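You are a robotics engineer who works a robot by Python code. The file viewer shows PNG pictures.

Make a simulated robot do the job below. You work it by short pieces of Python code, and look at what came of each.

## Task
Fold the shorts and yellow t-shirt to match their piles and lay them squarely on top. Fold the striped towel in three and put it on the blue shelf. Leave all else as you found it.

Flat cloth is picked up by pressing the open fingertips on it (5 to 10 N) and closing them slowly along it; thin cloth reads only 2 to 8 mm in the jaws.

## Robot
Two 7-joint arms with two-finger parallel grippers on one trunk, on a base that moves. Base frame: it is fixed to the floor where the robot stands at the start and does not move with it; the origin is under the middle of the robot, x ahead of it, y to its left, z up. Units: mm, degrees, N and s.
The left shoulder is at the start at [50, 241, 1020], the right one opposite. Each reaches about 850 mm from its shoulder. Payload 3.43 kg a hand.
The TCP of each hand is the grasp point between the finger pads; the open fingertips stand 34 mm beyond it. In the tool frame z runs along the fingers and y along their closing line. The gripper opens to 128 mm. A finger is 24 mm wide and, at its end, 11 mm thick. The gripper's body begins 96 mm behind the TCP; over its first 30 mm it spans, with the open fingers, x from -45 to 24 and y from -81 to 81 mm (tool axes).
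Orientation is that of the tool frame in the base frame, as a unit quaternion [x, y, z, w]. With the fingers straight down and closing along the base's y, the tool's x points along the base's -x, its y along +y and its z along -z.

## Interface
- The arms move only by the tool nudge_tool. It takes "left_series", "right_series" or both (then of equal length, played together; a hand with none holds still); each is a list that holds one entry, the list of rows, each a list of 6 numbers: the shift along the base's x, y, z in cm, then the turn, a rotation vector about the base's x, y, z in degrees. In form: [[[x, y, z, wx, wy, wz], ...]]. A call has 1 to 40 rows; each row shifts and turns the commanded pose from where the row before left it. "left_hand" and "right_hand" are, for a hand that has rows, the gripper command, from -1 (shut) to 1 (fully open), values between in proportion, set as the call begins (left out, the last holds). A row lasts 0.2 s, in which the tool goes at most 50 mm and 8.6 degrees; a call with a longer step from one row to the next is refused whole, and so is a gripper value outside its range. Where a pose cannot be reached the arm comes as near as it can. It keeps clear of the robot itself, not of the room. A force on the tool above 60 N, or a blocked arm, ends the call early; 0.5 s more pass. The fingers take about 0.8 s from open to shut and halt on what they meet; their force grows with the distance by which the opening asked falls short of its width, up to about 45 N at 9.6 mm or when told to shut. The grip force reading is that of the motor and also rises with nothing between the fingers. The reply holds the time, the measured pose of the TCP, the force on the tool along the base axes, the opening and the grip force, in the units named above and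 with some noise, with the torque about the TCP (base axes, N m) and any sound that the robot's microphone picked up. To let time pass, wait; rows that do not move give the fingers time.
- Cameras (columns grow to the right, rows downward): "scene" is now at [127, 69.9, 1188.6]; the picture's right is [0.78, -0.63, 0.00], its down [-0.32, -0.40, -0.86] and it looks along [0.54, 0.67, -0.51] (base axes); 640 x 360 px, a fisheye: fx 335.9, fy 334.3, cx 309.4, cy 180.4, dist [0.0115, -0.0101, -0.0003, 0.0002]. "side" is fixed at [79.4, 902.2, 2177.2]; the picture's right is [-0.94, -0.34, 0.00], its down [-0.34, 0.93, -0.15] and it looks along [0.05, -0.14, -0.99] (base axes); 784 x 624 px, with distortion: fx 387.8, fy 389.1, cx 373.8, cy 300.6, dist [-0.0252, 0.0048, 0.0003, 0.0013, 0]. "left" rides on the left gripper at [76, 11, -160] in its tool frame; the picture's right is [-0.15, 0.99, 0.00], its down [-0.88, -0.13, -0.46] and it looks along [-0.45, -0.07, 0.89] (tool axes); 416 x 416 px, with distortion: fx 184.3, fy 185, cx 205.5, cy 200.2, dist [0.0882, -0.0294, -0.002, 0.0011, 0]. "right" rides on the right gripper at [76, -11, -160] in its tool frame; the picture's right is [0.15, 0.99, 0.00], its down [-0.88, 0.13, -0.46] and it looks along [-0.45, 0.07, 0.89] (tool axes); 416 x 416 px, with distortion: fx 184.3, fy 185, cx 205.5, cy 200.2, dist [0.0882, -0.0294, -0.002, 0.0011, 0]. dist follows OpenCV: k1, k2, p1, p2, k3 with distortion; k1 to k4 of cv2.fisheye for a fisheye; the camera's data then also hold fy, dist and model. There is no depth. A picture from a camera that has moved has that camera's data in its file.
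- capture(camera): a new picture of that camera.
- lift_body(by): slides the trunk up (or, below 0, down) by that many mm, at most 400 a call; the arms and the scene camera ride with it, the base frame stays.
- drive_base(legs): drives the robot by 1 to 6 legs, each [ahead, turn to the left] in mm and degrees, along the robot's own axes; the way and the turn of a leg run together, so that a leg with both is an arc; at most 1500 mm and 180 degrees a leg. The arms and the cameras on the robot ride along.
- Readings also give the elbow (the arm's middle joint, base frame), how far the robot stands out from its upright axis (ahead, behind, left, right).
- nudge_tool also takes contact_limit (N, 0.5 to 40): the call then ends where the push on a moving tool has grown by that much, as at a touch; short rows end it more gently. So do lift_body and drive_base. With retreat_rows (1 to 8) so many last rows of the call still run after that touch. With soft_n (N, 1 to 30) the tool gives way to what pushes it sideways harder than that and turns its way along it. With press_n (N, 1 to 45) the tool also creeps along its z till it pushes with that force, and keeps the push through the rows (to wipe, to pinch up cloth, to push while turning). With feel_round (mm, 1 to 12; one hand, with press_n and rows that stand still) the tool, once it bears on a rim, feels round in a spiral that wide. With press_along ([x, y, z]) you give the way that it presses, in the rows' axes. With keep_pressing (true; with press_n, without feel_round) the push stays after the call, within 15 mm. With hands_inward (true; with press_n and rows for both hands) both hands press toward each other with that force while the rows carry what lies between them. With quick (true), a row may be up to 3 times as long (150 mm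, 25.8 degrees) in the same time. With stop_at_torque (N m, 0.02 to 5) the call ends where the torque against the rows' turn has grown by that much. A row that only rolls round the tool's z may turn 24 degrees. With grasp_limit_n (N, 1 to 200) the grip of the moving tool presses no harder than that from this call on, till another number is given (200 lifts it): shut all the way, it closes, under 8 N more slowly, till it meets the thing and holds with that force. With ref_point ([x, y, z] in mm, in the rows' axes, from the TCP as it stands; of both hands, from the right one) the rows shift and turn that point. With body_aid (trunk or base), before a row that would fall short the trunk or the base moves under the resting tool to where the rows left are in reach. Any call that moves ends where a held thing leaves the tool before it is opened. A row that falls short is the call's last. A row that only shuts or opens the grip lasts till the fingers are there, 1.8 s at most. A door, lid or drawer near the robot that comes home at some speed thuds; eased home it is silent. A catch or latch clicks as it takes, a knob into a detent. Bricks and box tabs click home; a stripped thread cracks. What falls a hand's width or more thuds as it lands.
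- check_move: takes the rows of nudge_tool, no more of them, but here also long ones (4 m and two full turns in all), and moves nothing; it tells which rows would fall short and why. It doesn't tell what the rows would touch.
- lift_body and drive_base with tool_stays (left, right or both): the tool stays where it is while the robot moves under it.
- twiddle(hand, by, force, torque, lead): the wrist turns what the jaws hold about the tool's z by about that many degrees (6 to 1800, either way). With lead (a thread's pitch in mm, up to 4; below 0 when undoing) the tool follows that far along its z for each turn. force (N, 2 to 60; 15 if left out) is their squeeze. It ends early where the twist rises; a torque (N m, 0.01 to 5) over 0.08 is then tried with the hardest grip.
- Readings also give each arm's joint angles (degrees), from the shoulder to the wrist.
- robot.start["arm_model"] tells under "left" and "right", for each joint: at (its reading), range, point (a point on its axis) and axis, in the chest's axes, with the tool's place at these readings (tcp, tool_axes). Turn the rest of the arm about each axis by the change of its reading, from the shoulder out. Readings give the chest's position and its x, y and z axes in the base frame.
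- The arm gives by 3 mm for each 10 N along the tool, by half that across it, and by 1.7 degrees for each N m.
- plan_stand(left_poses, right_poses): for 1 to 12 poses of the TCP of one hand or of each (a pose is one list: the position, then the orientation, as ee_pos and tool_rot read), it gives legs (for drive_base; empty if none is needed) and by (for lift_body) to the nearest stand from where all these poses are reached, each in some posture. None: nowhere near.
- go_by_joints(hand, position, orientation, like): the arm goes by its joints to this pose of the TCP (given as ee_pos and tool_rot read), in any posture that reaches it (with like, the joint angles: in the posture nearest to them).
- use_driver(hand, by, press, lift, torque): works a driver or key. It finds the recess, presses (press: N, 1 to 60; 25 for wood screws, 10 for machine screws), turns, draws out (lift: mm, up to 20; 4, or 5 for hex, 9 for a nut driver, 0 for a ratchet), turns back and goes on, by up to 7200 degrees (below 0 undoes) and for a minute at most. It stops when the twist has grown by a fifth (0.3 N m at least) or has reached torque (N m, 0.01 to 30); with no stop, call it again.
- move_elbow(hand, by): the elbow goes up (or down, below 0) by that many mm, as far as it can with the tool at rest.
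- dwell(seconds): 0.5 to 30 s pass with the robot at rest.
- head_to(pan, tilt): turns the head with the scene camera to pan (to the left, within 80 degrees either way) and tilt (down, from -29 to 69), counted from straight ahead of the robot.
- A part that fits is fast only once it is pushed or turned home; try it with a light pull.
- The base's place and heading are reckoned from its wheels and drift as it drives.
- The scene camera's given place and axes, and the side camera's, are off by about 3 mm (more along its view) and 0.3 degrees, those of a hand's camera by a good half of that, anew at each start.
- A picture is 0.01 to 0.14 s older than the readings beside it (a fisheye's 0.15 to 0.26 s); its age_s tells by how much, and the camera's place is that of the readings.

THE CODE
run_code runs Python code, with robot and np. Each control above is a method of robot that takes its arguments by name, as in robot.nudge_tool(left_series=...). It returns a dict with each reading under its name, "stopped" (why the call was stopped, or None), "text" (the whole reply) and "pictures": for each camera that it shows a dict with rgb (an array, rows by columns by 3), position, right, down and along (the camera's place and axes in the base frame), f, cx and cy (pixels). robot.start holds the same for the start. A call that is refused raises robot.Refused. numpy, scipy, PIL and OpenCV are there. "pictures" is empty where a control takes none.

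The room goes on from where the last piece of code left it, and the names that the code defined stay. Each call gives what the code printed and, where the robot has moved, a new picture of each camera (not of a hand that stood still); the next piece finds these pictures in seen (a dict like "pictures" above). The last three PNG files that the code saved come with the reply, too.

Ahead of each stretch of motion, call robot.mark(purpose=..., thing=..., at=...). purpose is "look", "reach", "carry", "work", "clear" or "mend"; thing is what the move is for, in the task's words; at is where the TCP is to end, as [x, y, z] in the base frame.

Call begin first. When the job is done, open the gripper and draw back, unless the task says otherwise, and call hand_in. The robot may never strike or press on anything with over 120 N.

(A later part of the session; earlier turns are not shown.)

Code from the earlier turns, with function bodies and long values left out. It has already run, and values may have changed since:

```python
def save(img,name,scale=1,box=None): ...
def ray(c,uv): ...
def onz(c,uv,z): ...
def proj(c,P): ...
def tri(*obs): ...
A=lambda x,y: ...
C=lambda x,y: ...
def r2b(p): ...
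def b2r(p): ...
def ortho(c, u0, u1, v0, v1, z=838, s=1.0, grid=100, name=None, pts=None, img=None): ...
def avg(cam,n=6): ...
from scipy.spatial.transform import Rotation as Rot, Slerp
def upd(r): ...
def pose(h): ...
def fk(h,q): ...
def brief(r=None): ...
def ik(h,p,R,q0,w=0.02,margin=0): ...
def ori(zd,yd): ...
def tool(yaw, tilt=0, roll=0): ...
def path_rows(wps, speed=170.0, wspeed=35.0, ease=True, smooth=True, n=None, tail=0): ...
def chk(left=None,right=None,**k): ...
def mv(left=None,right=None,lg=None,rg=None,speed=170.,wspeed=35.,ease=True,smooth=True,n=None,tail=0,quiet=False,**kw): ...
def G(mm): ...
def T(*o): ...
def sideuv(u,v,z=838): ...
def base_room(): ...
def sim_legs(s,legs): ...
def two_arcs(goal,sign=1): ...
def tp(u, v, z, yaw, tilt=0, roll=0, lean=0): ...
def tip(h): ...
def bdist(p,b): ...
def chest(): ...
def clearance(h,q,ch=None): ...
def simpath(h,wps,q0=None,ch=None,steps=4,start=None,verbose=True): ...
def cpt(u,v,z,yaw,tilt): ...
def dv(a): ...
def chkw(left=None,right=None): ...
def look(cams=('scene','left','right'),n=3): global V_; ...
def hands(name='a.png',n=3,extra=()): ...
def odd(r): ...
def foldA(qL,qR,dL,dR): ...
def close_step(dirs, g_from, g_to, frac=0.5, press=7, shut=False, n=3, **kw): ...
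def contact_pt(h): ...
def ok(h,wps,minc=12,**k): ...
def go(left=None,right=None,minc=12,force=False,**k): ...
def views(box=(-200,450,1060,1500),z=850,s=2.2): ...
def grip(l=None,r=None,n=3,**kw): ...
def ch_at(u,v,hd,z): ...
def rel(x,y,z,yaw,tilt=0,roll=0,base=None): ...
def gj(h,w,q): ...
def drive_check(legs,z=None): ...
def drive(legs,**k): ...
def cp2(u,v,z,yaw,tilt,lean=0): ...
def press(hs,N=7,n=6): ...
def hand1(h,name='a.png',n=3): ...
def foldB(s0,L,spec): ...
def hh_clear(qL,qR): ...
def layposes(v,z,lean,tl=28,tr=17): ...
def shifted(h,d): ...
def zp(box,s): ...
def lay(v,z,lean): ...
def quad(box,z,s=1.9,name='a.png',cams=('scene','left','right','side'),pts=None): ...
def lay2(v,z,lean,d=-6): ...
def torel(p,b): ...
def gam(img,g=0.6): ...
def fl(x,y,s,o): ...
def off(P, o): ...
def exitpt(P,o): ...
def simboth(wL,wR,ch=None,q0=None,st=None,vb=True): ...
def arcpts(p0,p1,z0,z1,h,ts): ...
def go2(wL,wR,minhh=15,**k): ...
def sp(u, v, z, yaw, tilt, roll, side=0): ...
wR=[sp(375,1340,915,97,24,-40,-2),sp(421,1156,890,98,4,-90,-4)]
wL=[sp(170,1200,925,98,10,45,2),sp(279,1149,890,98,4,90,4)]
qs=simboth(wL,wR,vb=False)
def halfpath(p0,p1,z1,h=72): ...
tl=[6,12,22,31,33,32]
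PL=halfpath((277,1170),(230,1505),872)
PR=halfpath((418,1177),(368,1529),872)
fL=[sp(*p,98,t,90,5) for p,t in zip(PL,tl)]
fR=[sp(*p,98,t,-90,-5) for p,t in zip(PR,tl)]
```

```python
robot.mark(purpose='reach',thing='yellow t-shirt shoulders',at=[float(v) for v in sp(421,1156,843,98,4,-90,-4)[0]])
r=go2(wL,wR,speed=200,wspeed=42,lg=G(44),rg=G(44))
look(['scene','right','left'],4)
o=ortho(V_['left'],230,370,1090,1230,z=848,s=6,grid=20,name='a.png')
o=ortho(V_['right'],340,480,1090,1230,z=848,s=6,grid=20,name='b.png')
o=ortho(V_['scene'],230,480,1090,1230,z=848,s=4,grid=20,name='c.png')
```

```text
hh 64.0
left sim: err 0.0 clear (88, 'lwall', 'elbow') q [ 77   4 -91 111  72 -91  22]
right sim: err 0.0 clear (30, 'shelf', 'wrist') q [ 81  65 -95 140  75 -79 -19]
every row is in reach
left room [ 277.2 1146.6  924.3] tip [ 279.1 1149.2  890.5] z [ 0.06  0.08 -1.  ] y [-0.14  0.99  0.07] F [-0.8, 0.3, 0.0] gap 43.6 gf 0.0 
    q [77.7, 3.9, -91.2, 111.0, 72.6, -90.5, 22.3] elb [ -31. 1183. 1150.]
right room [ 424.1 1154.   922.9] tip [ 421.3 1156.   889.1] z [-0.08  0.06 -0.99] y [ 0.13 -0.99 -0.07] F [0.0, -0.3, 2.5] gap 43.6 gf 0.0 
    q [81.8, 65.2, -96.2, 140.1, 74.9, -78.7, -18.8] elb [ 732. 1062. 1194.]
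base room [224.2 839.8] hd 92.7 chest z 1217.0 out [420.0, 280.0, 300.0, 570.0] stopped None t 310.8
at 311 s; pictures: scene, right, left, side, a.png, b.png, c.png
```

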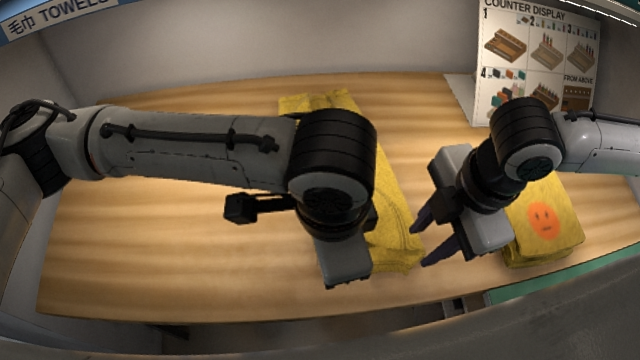

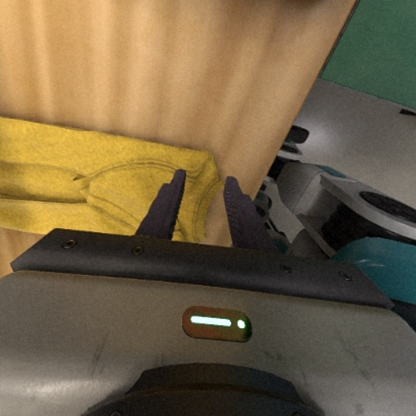

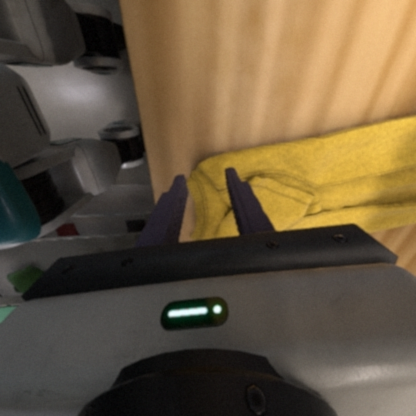

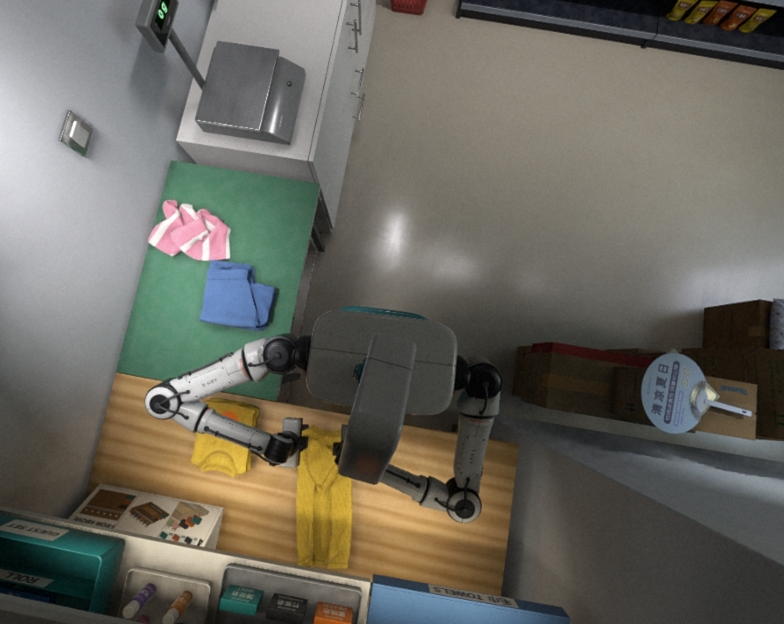

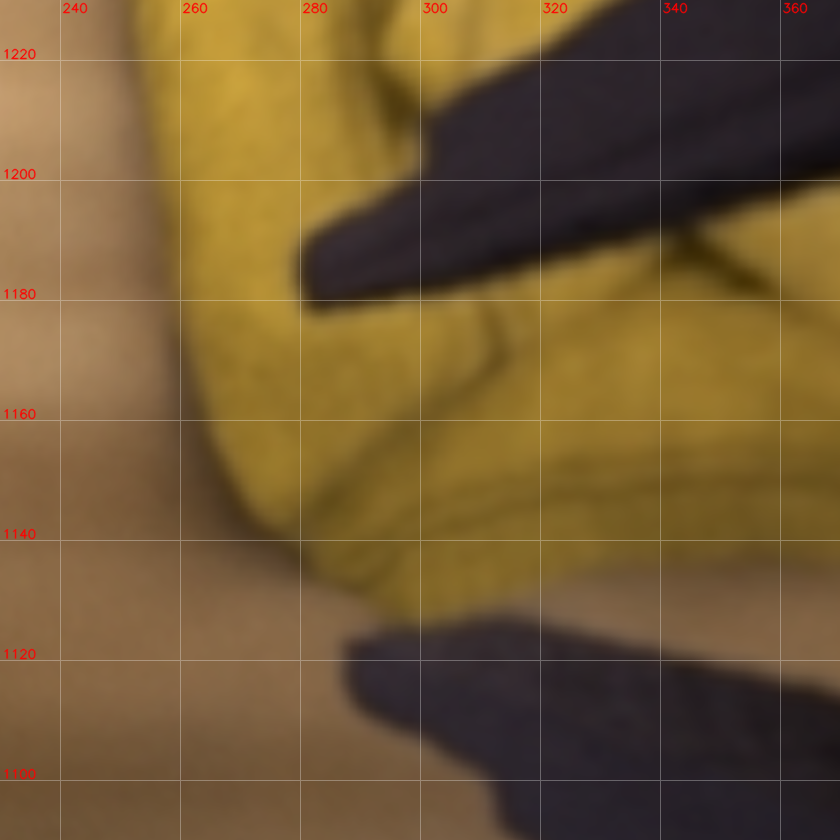

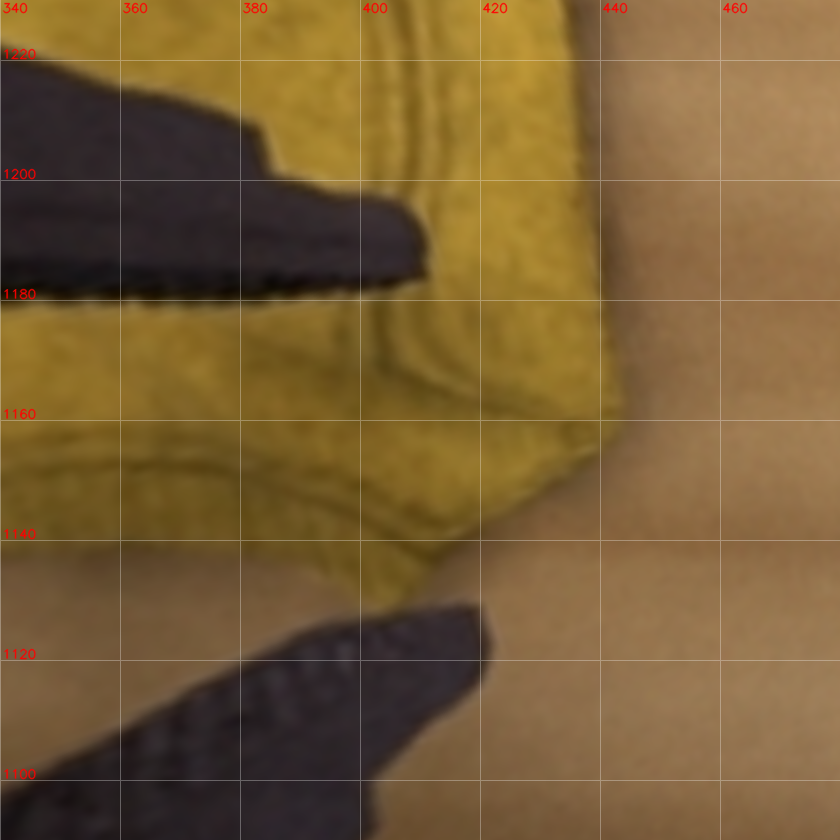

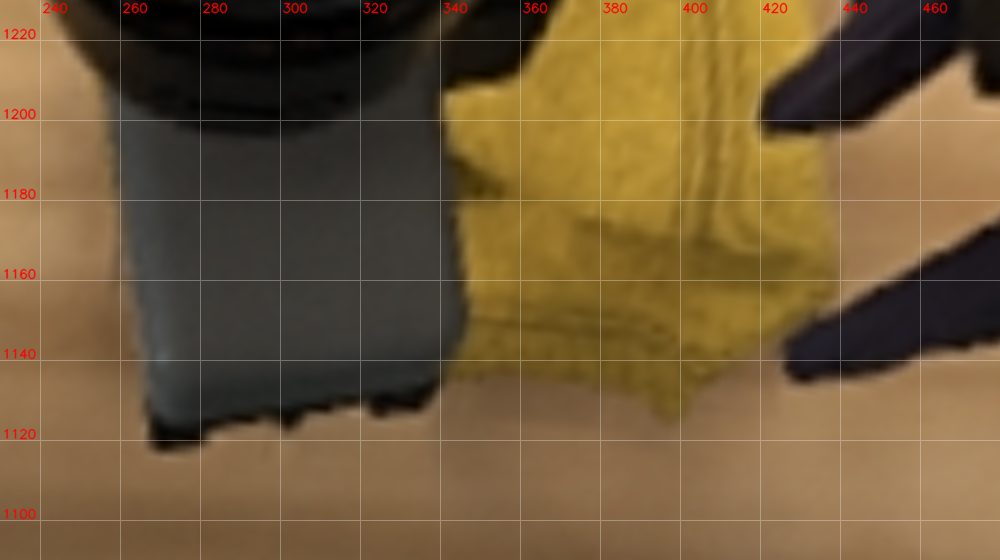

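```python
r=go2([sp(280,1148,846,98,5,90,2)],[sp(424,1159,846,98,5,-90,-2)],speed=70,quiet=True)
if r:
    press(['left','right'],7,4); print(tip('left'),tip('right'))
    close_step({'left':98,'right':98},44,26)
    close_step({'left':98,'right':98},26,12)
    close_step({'left':98,'right':98},12,4,shut=True,n=5,grasp_limit_n=35)
    brief()
    look(['scene','right','left'],3)
    hands()
```

```text
hh 47.0
left sim: err 0.0 clear (126, 'bench', 'body') q [ 74   2 -97 108  67 -88  22]
right sim: err 0.0 clear (125, 'bench', 'body') q [  76   62 -101  138   64  -76  -16]
every row is in reach
[ 279.93041693 1147.9546836   843.23838213] [ 423.27394791 1158.35149831  843.34762553]
left room [ 277.6 1163.2  877.9] tip [ 278.4 1166.2  844. ] z [ 0.02  0.09 -1.  ] y [-0.14  0.99  0.08] F [0.2, -2.6, 7.1] gap 4.0 gf 37.0 
    q [74.3, 3.0, -96.0, 104.9, 67.9, -87.2, 18.7] elb [ -27. 1178. 1131.]
right room [ 422.  1176.5  878.6] tip [ 420.4 1179.4  844.8] z [-0.05  0.08 -1.  ] y [ 0.14 -0.99 -0.09] F [-0.6, -1.5, 8.2] gap 3.6 gf 45.6 
    q [76.2, 60.3, -99.1, 133.6, 66.1, -76.2, -19.0] elb [ 718. 1079. 1173.]
base room [224.2 839.9] hd 92.7 chest z 1217.0 out [410.0, 280.0, 300.0, 560.0] stopped None t 316.4
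at 317 s; pictures: scene, right, left, side, a.png
```

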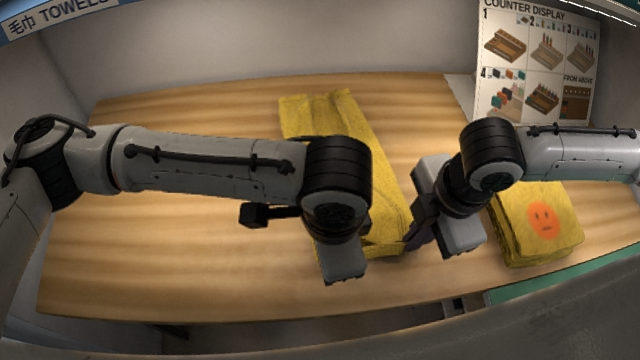

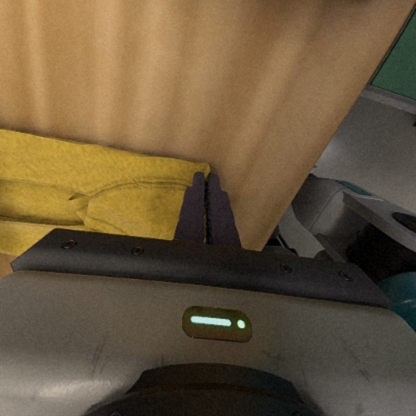

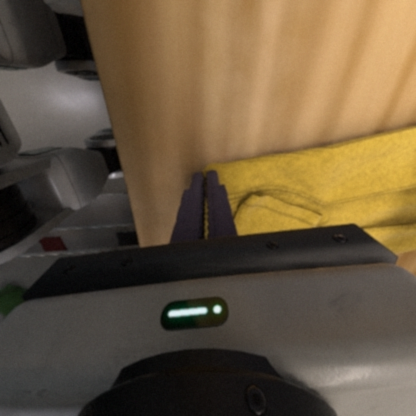

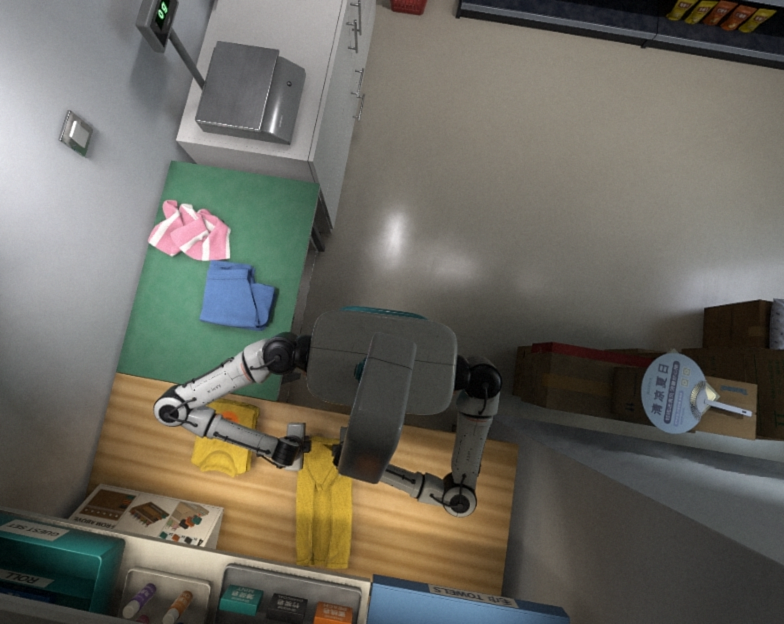

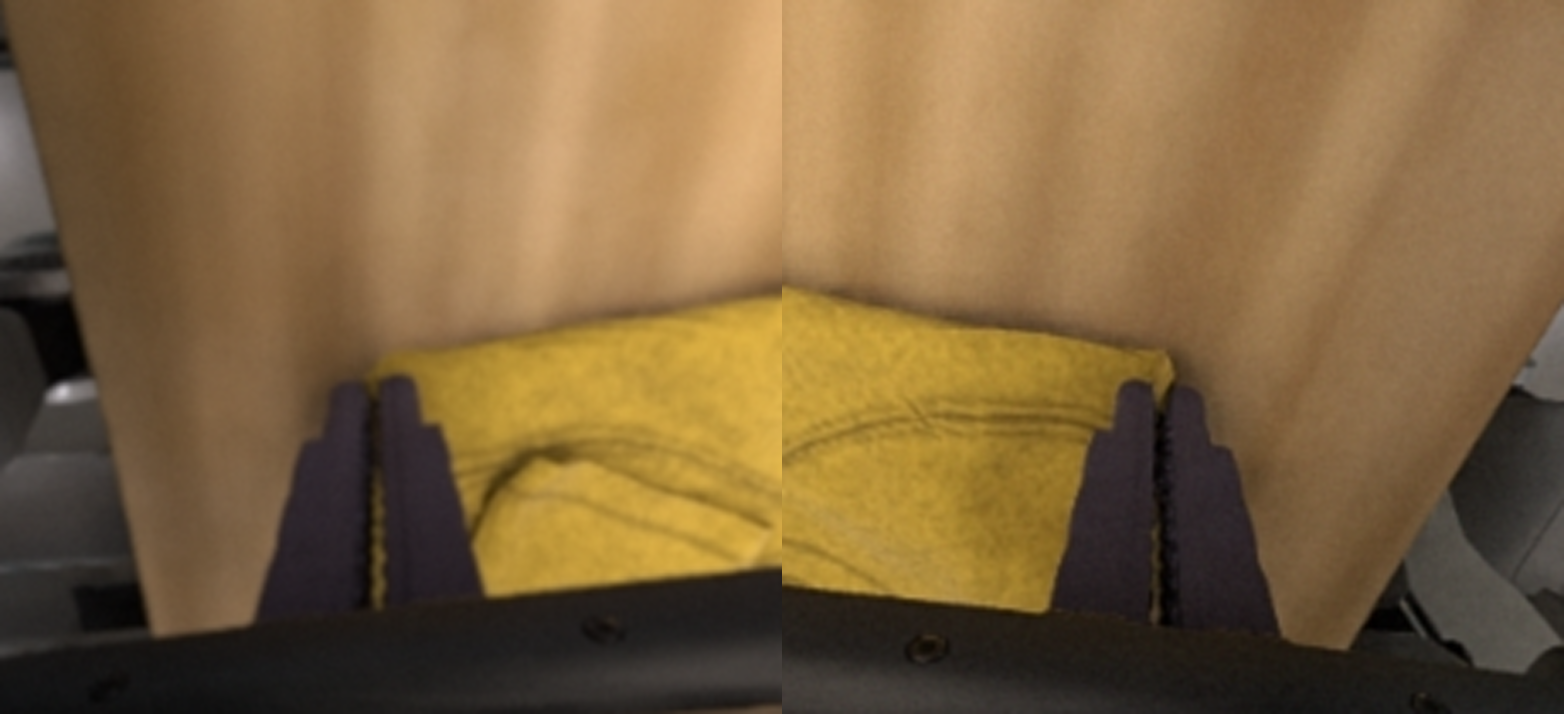

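```python
tl=[7,13,24,34,36,34]
PL=halfpath((278,1166),(230.5,1505),873); PR=halfpath((420,1179),(371,1527),873)
fL=[sp(p[0],p[1],p[2]+3,98,t,90,4) for p,t in zip(PL,tl)]; fR=[sp(p[0],p[1],p[2]+3,98,t,-90,-4) for p,t in zip(PR,tl)]
robot.mark(purpose='work',thing='yellow t-shirt: fold it in half',at=[float(v) for v in fR[-1][0]])
r=go2(fL,fR,speed=130,tail=1)
look(['scene','right','left','side'],4)
o=ortho(V_['scene'],130,480,1280,1600,z=862,s=3,grid=20,name='b.png')
o=ortho(V_['side'],130,480,1280,1600,z=862,s=3,grid=20,name='c.png')
hands()
```

```text
hh 57.0
left sim: err 0.0 clear (38, 'shelf', 'wrist') q [ 80  -1 -98  59  53 -64 -11]
right sim: err 0.0 clear (28, 'shelf', 'wrist') q [ 78  35 -93  79  58 -52 -38]
every row is in reach
left off by 3.5 mm 0.4 deg
left room [ 230.3 1486.5  900.8] tip [ 229.5 1505.7  872.8] z [-0.02  0.57 -0.82] y [-0.16  0.81  0.56] F [0.0, -0.6, 0.3] gap 4.0 gf 36.3 
    q [79.1, -0.8, -97.0, 59.6, 50.6, -64.4, -10.7] elb [  -6. 1184. 1157.]
right room [ 375.9 1507.3  901.8] tip [ 371.3 1525.8  873.7] z [-0.14  0.54 -0.83] y [ 0.07 -0.83 -0.56] F [-1.0, -1.2, 1.8] gap 3.2 gf 45.5 
    q [76.9, 34.9, -91.7, 79.5, 57.4, -52.2, -38.1] elb [ 615. 1169. 1157.]
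base room [224.2 839.8] hd 92.7 chest z 1217.6 out [690.0, 280.0, 290.0, 470.0] stopped None t 321.1
at 322 s; pictures: scene, right, left, side, b.png, c.png, a.png
```

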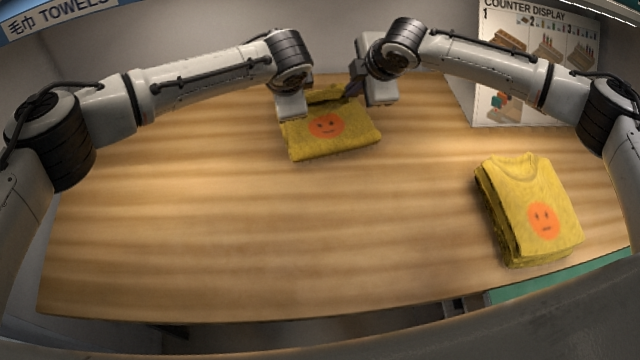

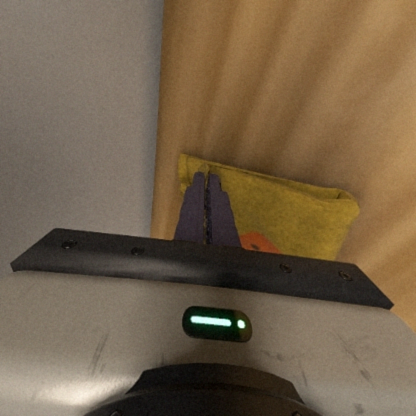

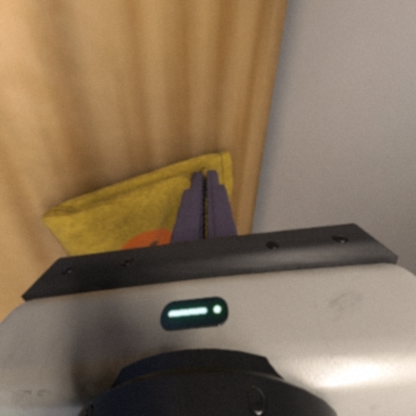

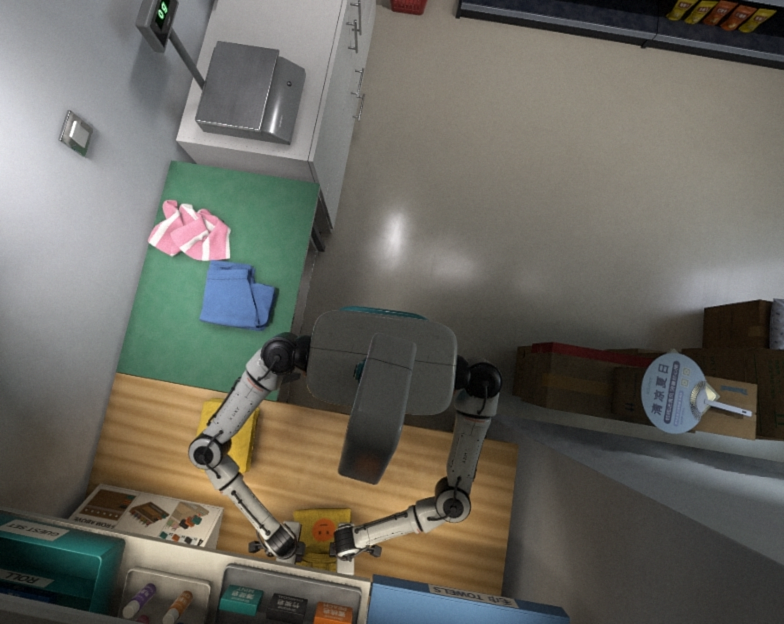

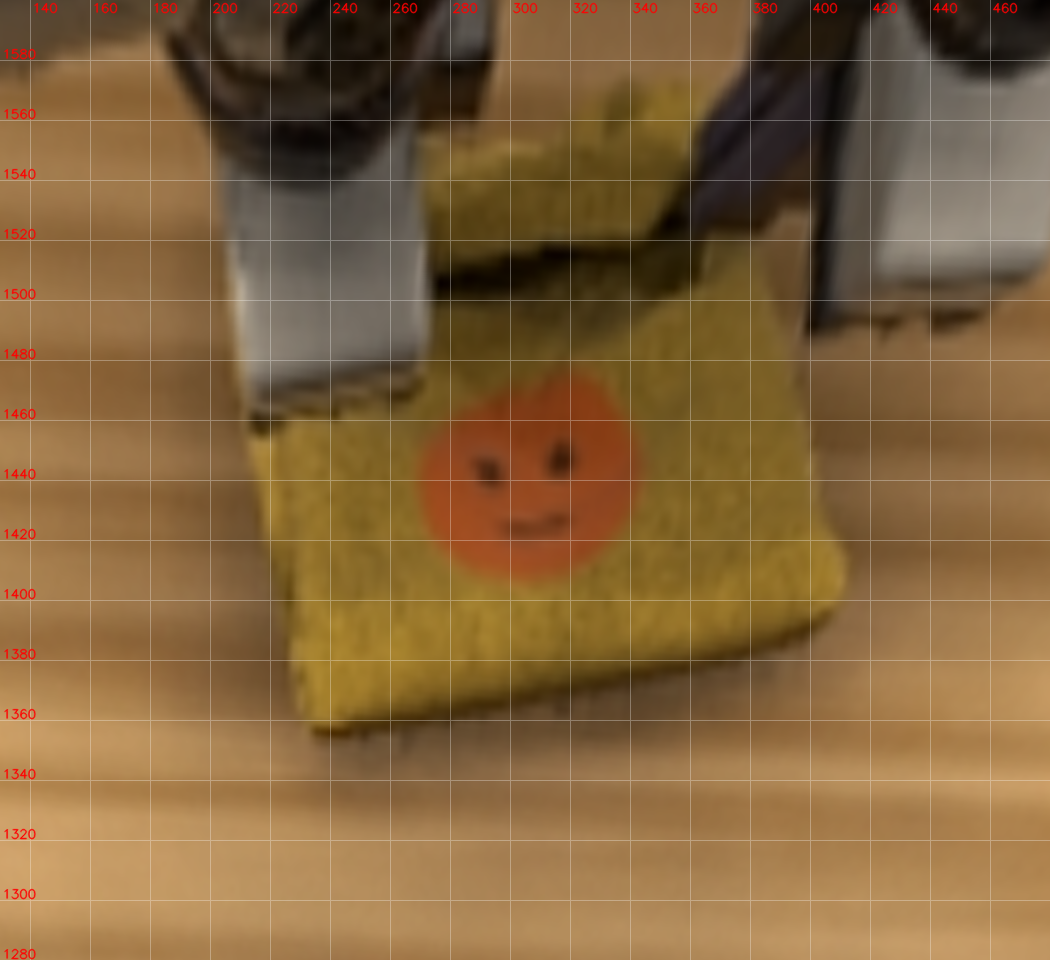

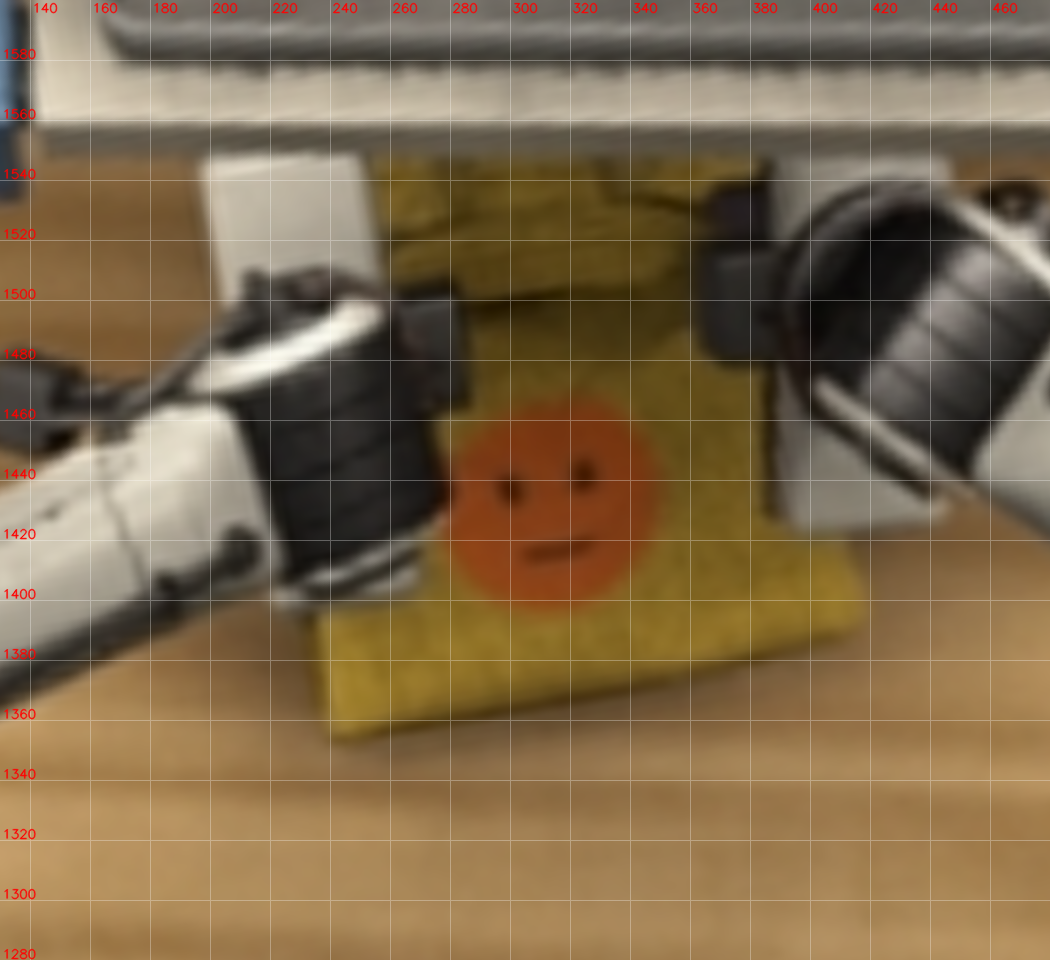

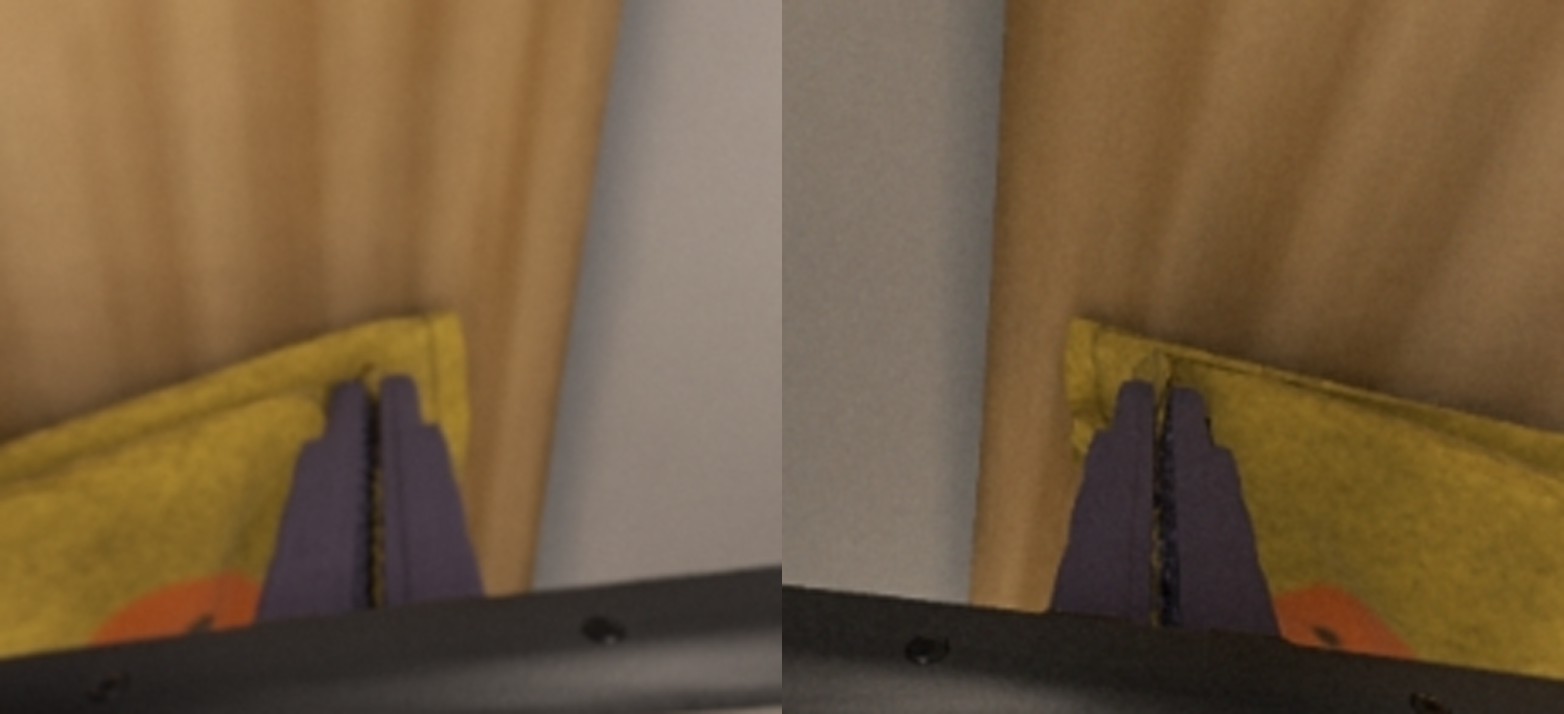

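```python
r=go2([sp(227,1504,868,98,32,90,3)],[sp(369,1520,868,98,32,-90,-3)],speed=40,quiet=True)
robot.mark(purpose='clear',thing='yellow t-shirt',at=[float(v) for v in sp(362,1550,905,98,38,-90,-3)[0]])
grip(l=18,r=18,n=3)
r=go2([sp(224,1527,868,98,33,90,3),sp(221,1552,870,98,35,90,3),sp(221,1552,888,98,38,90,3),sp(226,1520,905,98,38,90,3)],
      [sp(366,1543,868,98,33,-90,-3),sp(362,1568,870,98,35,-90,-3),sp(362,1568,888,98,38,-90,-3),sp(367,1536,905,98,38,-90,-3)],speed=90,tail=1)
look(['scene','right','left','side'],4)
save(gam(V_['scene']['rgb'],0.8),'b.png',7,(255,60,405,175))
hands()
```

```text
hh 51.0
left sim: err 0.0 clear (43, 'shelf', 'wrist') q [ 79  -2 -96  57  53 -65 -14]
right sim: err 0.0 clear (43, 'shelf', 'wrist') q [ 77  34 -92  79  59 -54 -39]
every row is in reach
hh 48.0
left sim: err 0.0 clear (23, 'shelf', 'wrist') q [ 82  -1 -97  60  49 -66 -10]
right sim: err 0.0 clear (22, 'shelf', 'wrist') q [ 79  35 -91  82  53 -53 -35]
every row is in reach
left room [ 226.5 1500.2  932.1] tip [ 225.1 1521.   905.2] z [-0.04  0.61 -0.79] y [-0.14  0.78  0.61] F [-1.0, 1.2, -0.2] gap 18.0 gf 0.0 
    q [82.7, -0.8, -98.0, 60.2, 50.6, -65.4, -10.3] elb [  -6. 1187. 1174.]
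right room [ 371.4 1515.5  931.8] tip [ 367.2 1536.   905. ] z [-0.13  0.6  -0.79] y [ 0.08 -0.79 -0.61] F [-1.2, -1.2, 0.8] gap 18.4 gf 0.0 
    q [79.5, 35.4, -91.9, 82.5, 53.8, -53.2, -34.7] elb [ 617. 1170. 1167.]
base room [224.2 839.9] hd 92.7 chest z 1216.5 out [700.0, 280.0, 290.0, 470.0] stopped None t 329.9
at 330 s; pictures: scene, right, left, side, b.png, a.png
```

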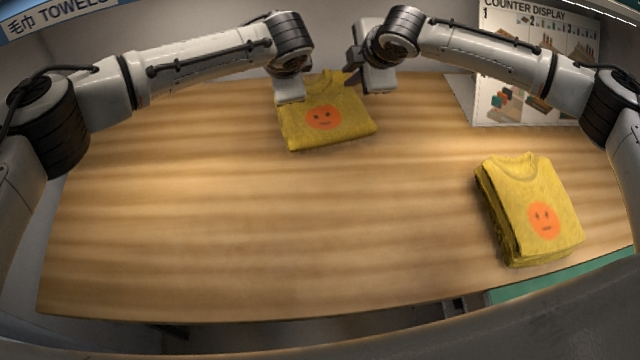

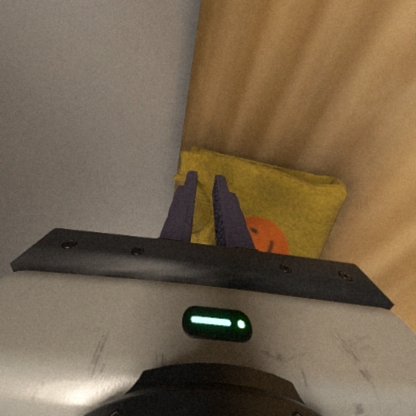

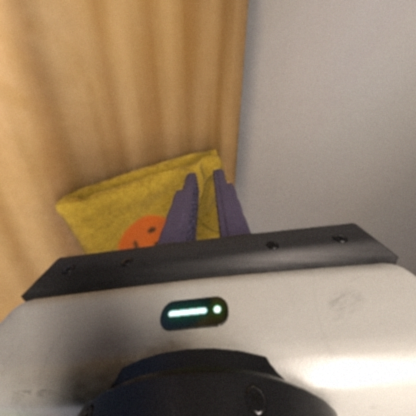

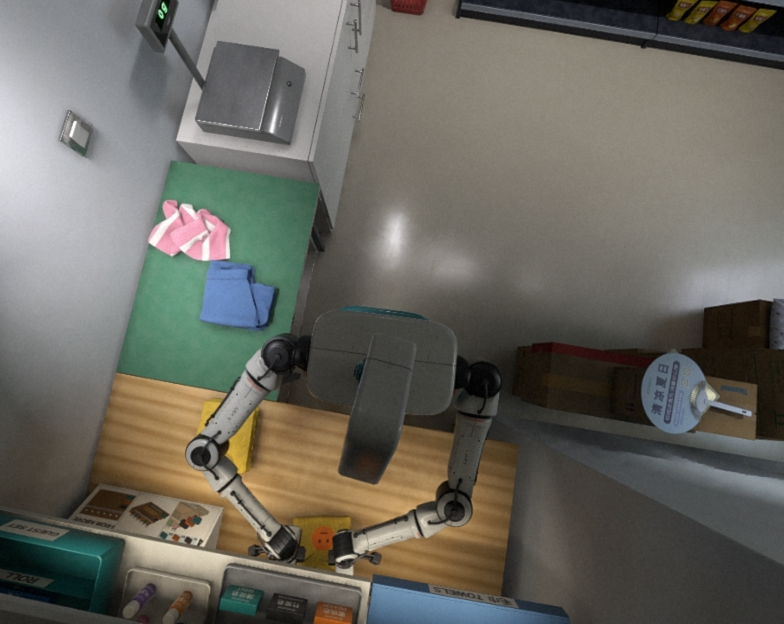

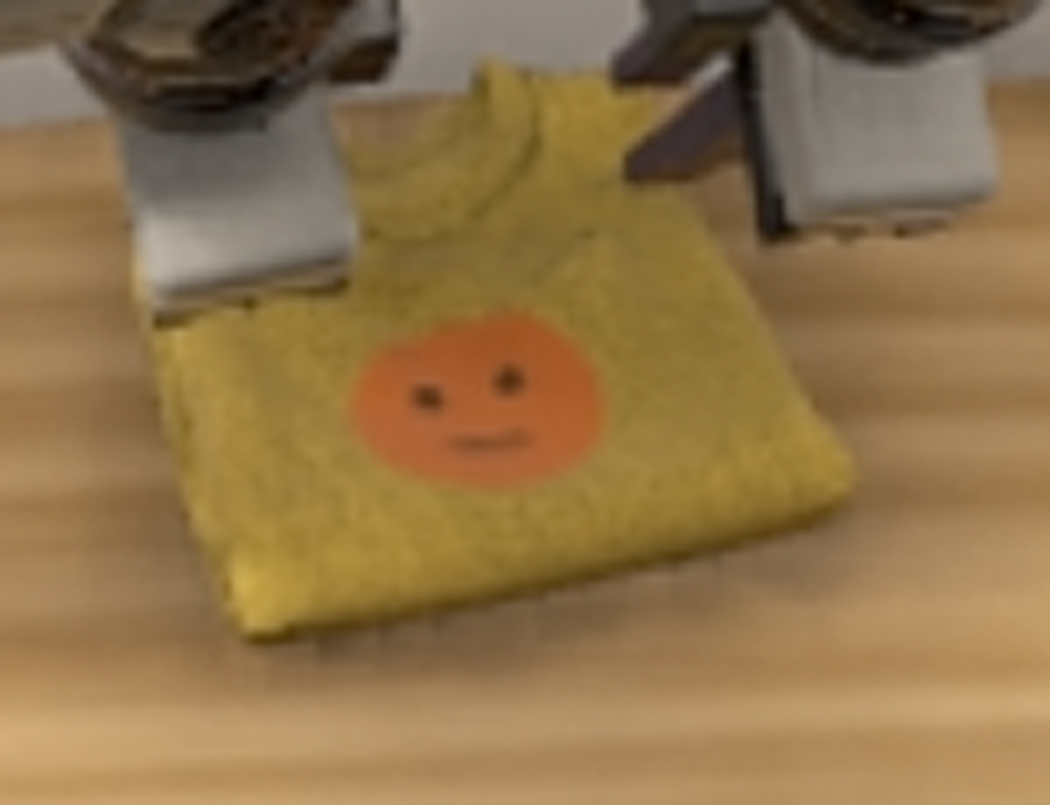

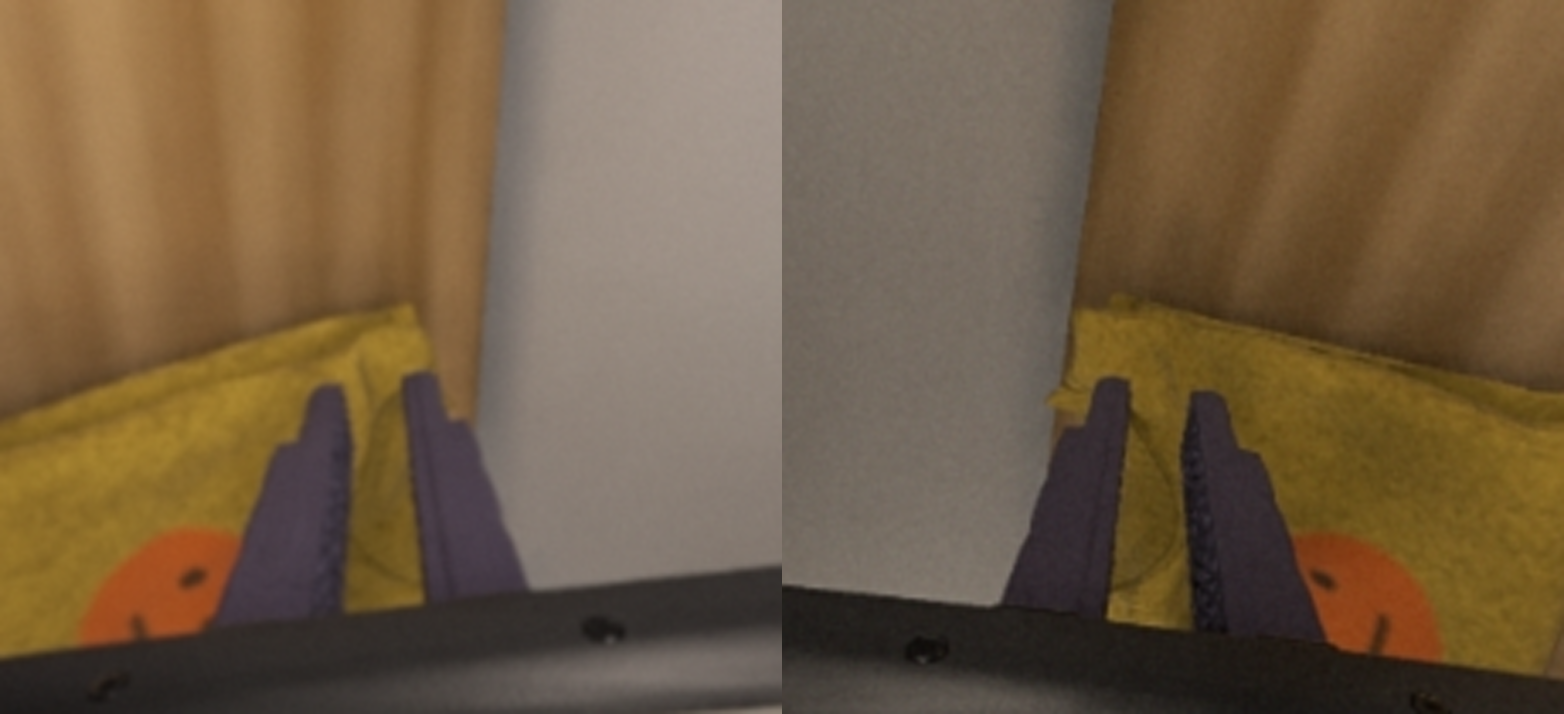

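```python
wL=[sp(238,1450,900,99,32,90,4),sp(250,1390,888,100,23,90,4)]
wR=[sp(374,1470,900,99,32,-90,-4),sp(378,1412,888,100,23,-90,-4)]
robot.mark(purpose='reach',thing='yellow t-shirt crease',at=[float(v) for v in sp(375,1430,845,100,11,-90,-3)[0]])
r=go2(wL,wR,speed=150,lg=G(56),rg=G(56))
look(['scene','right','left','side'],6)
o=ortho(V_['left'],160,420,1340,1630,z=858,s=3.4,grid=20,name='a.png')
o=ortho(V_['right'],160,420,1340,1630,z=858,s=3.4,grid=20,name='b.png')
o=ortho(V_['scene'],160,420,1340,1630,z=858,s=3.4,grid=20,name='c.png')
```

```text
hh 49.0
left sim: err 0.0 clear (22, 'shelf', 'wrist') q [ 82   4 -95  81  60 -78  -1]
right sim: err 0.0 clear (17, 'shelf', 'wrist') q [ 81  45 -93 101  66 -65 -35]
every row is in reach
left room [ 251.1 1375.9  918.7] tip [ 250.8 1389.4  887.5] z [-0.01  0.4  -0.92] y [-0.19  0.9   0.39] F [0.2, 0.5, 0.3] gap 55.8 gf 0.0 
    q [81.9, 3.6, -94.9, 80.8, 59.7, -78.6, -0.3] elb [ -30. 1187. 1172.]
right room [ 382.9 1399.   918.5] tip [ 378.3 1411.9  887.4] z [-0.13  0.38 -0.92] y [ 0.14 -0.91 -0.4 ] F [-0.4, -1.8, 1.1] gap 56.5 gf 0.0 
    q [80.8, 45.1, -92.9, 101.2, 65.1, -64.5, -35.2] elb [ 660. 1142. 1179.]
base room [224.2 839.8] hd 92.7 chest z 1217.2 out [600.0, 280.0, 300.0, 510.0] stopped None t 331.9
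at 332 s; pictures: scene, right, left, side, a.png, b.png, c.png
```

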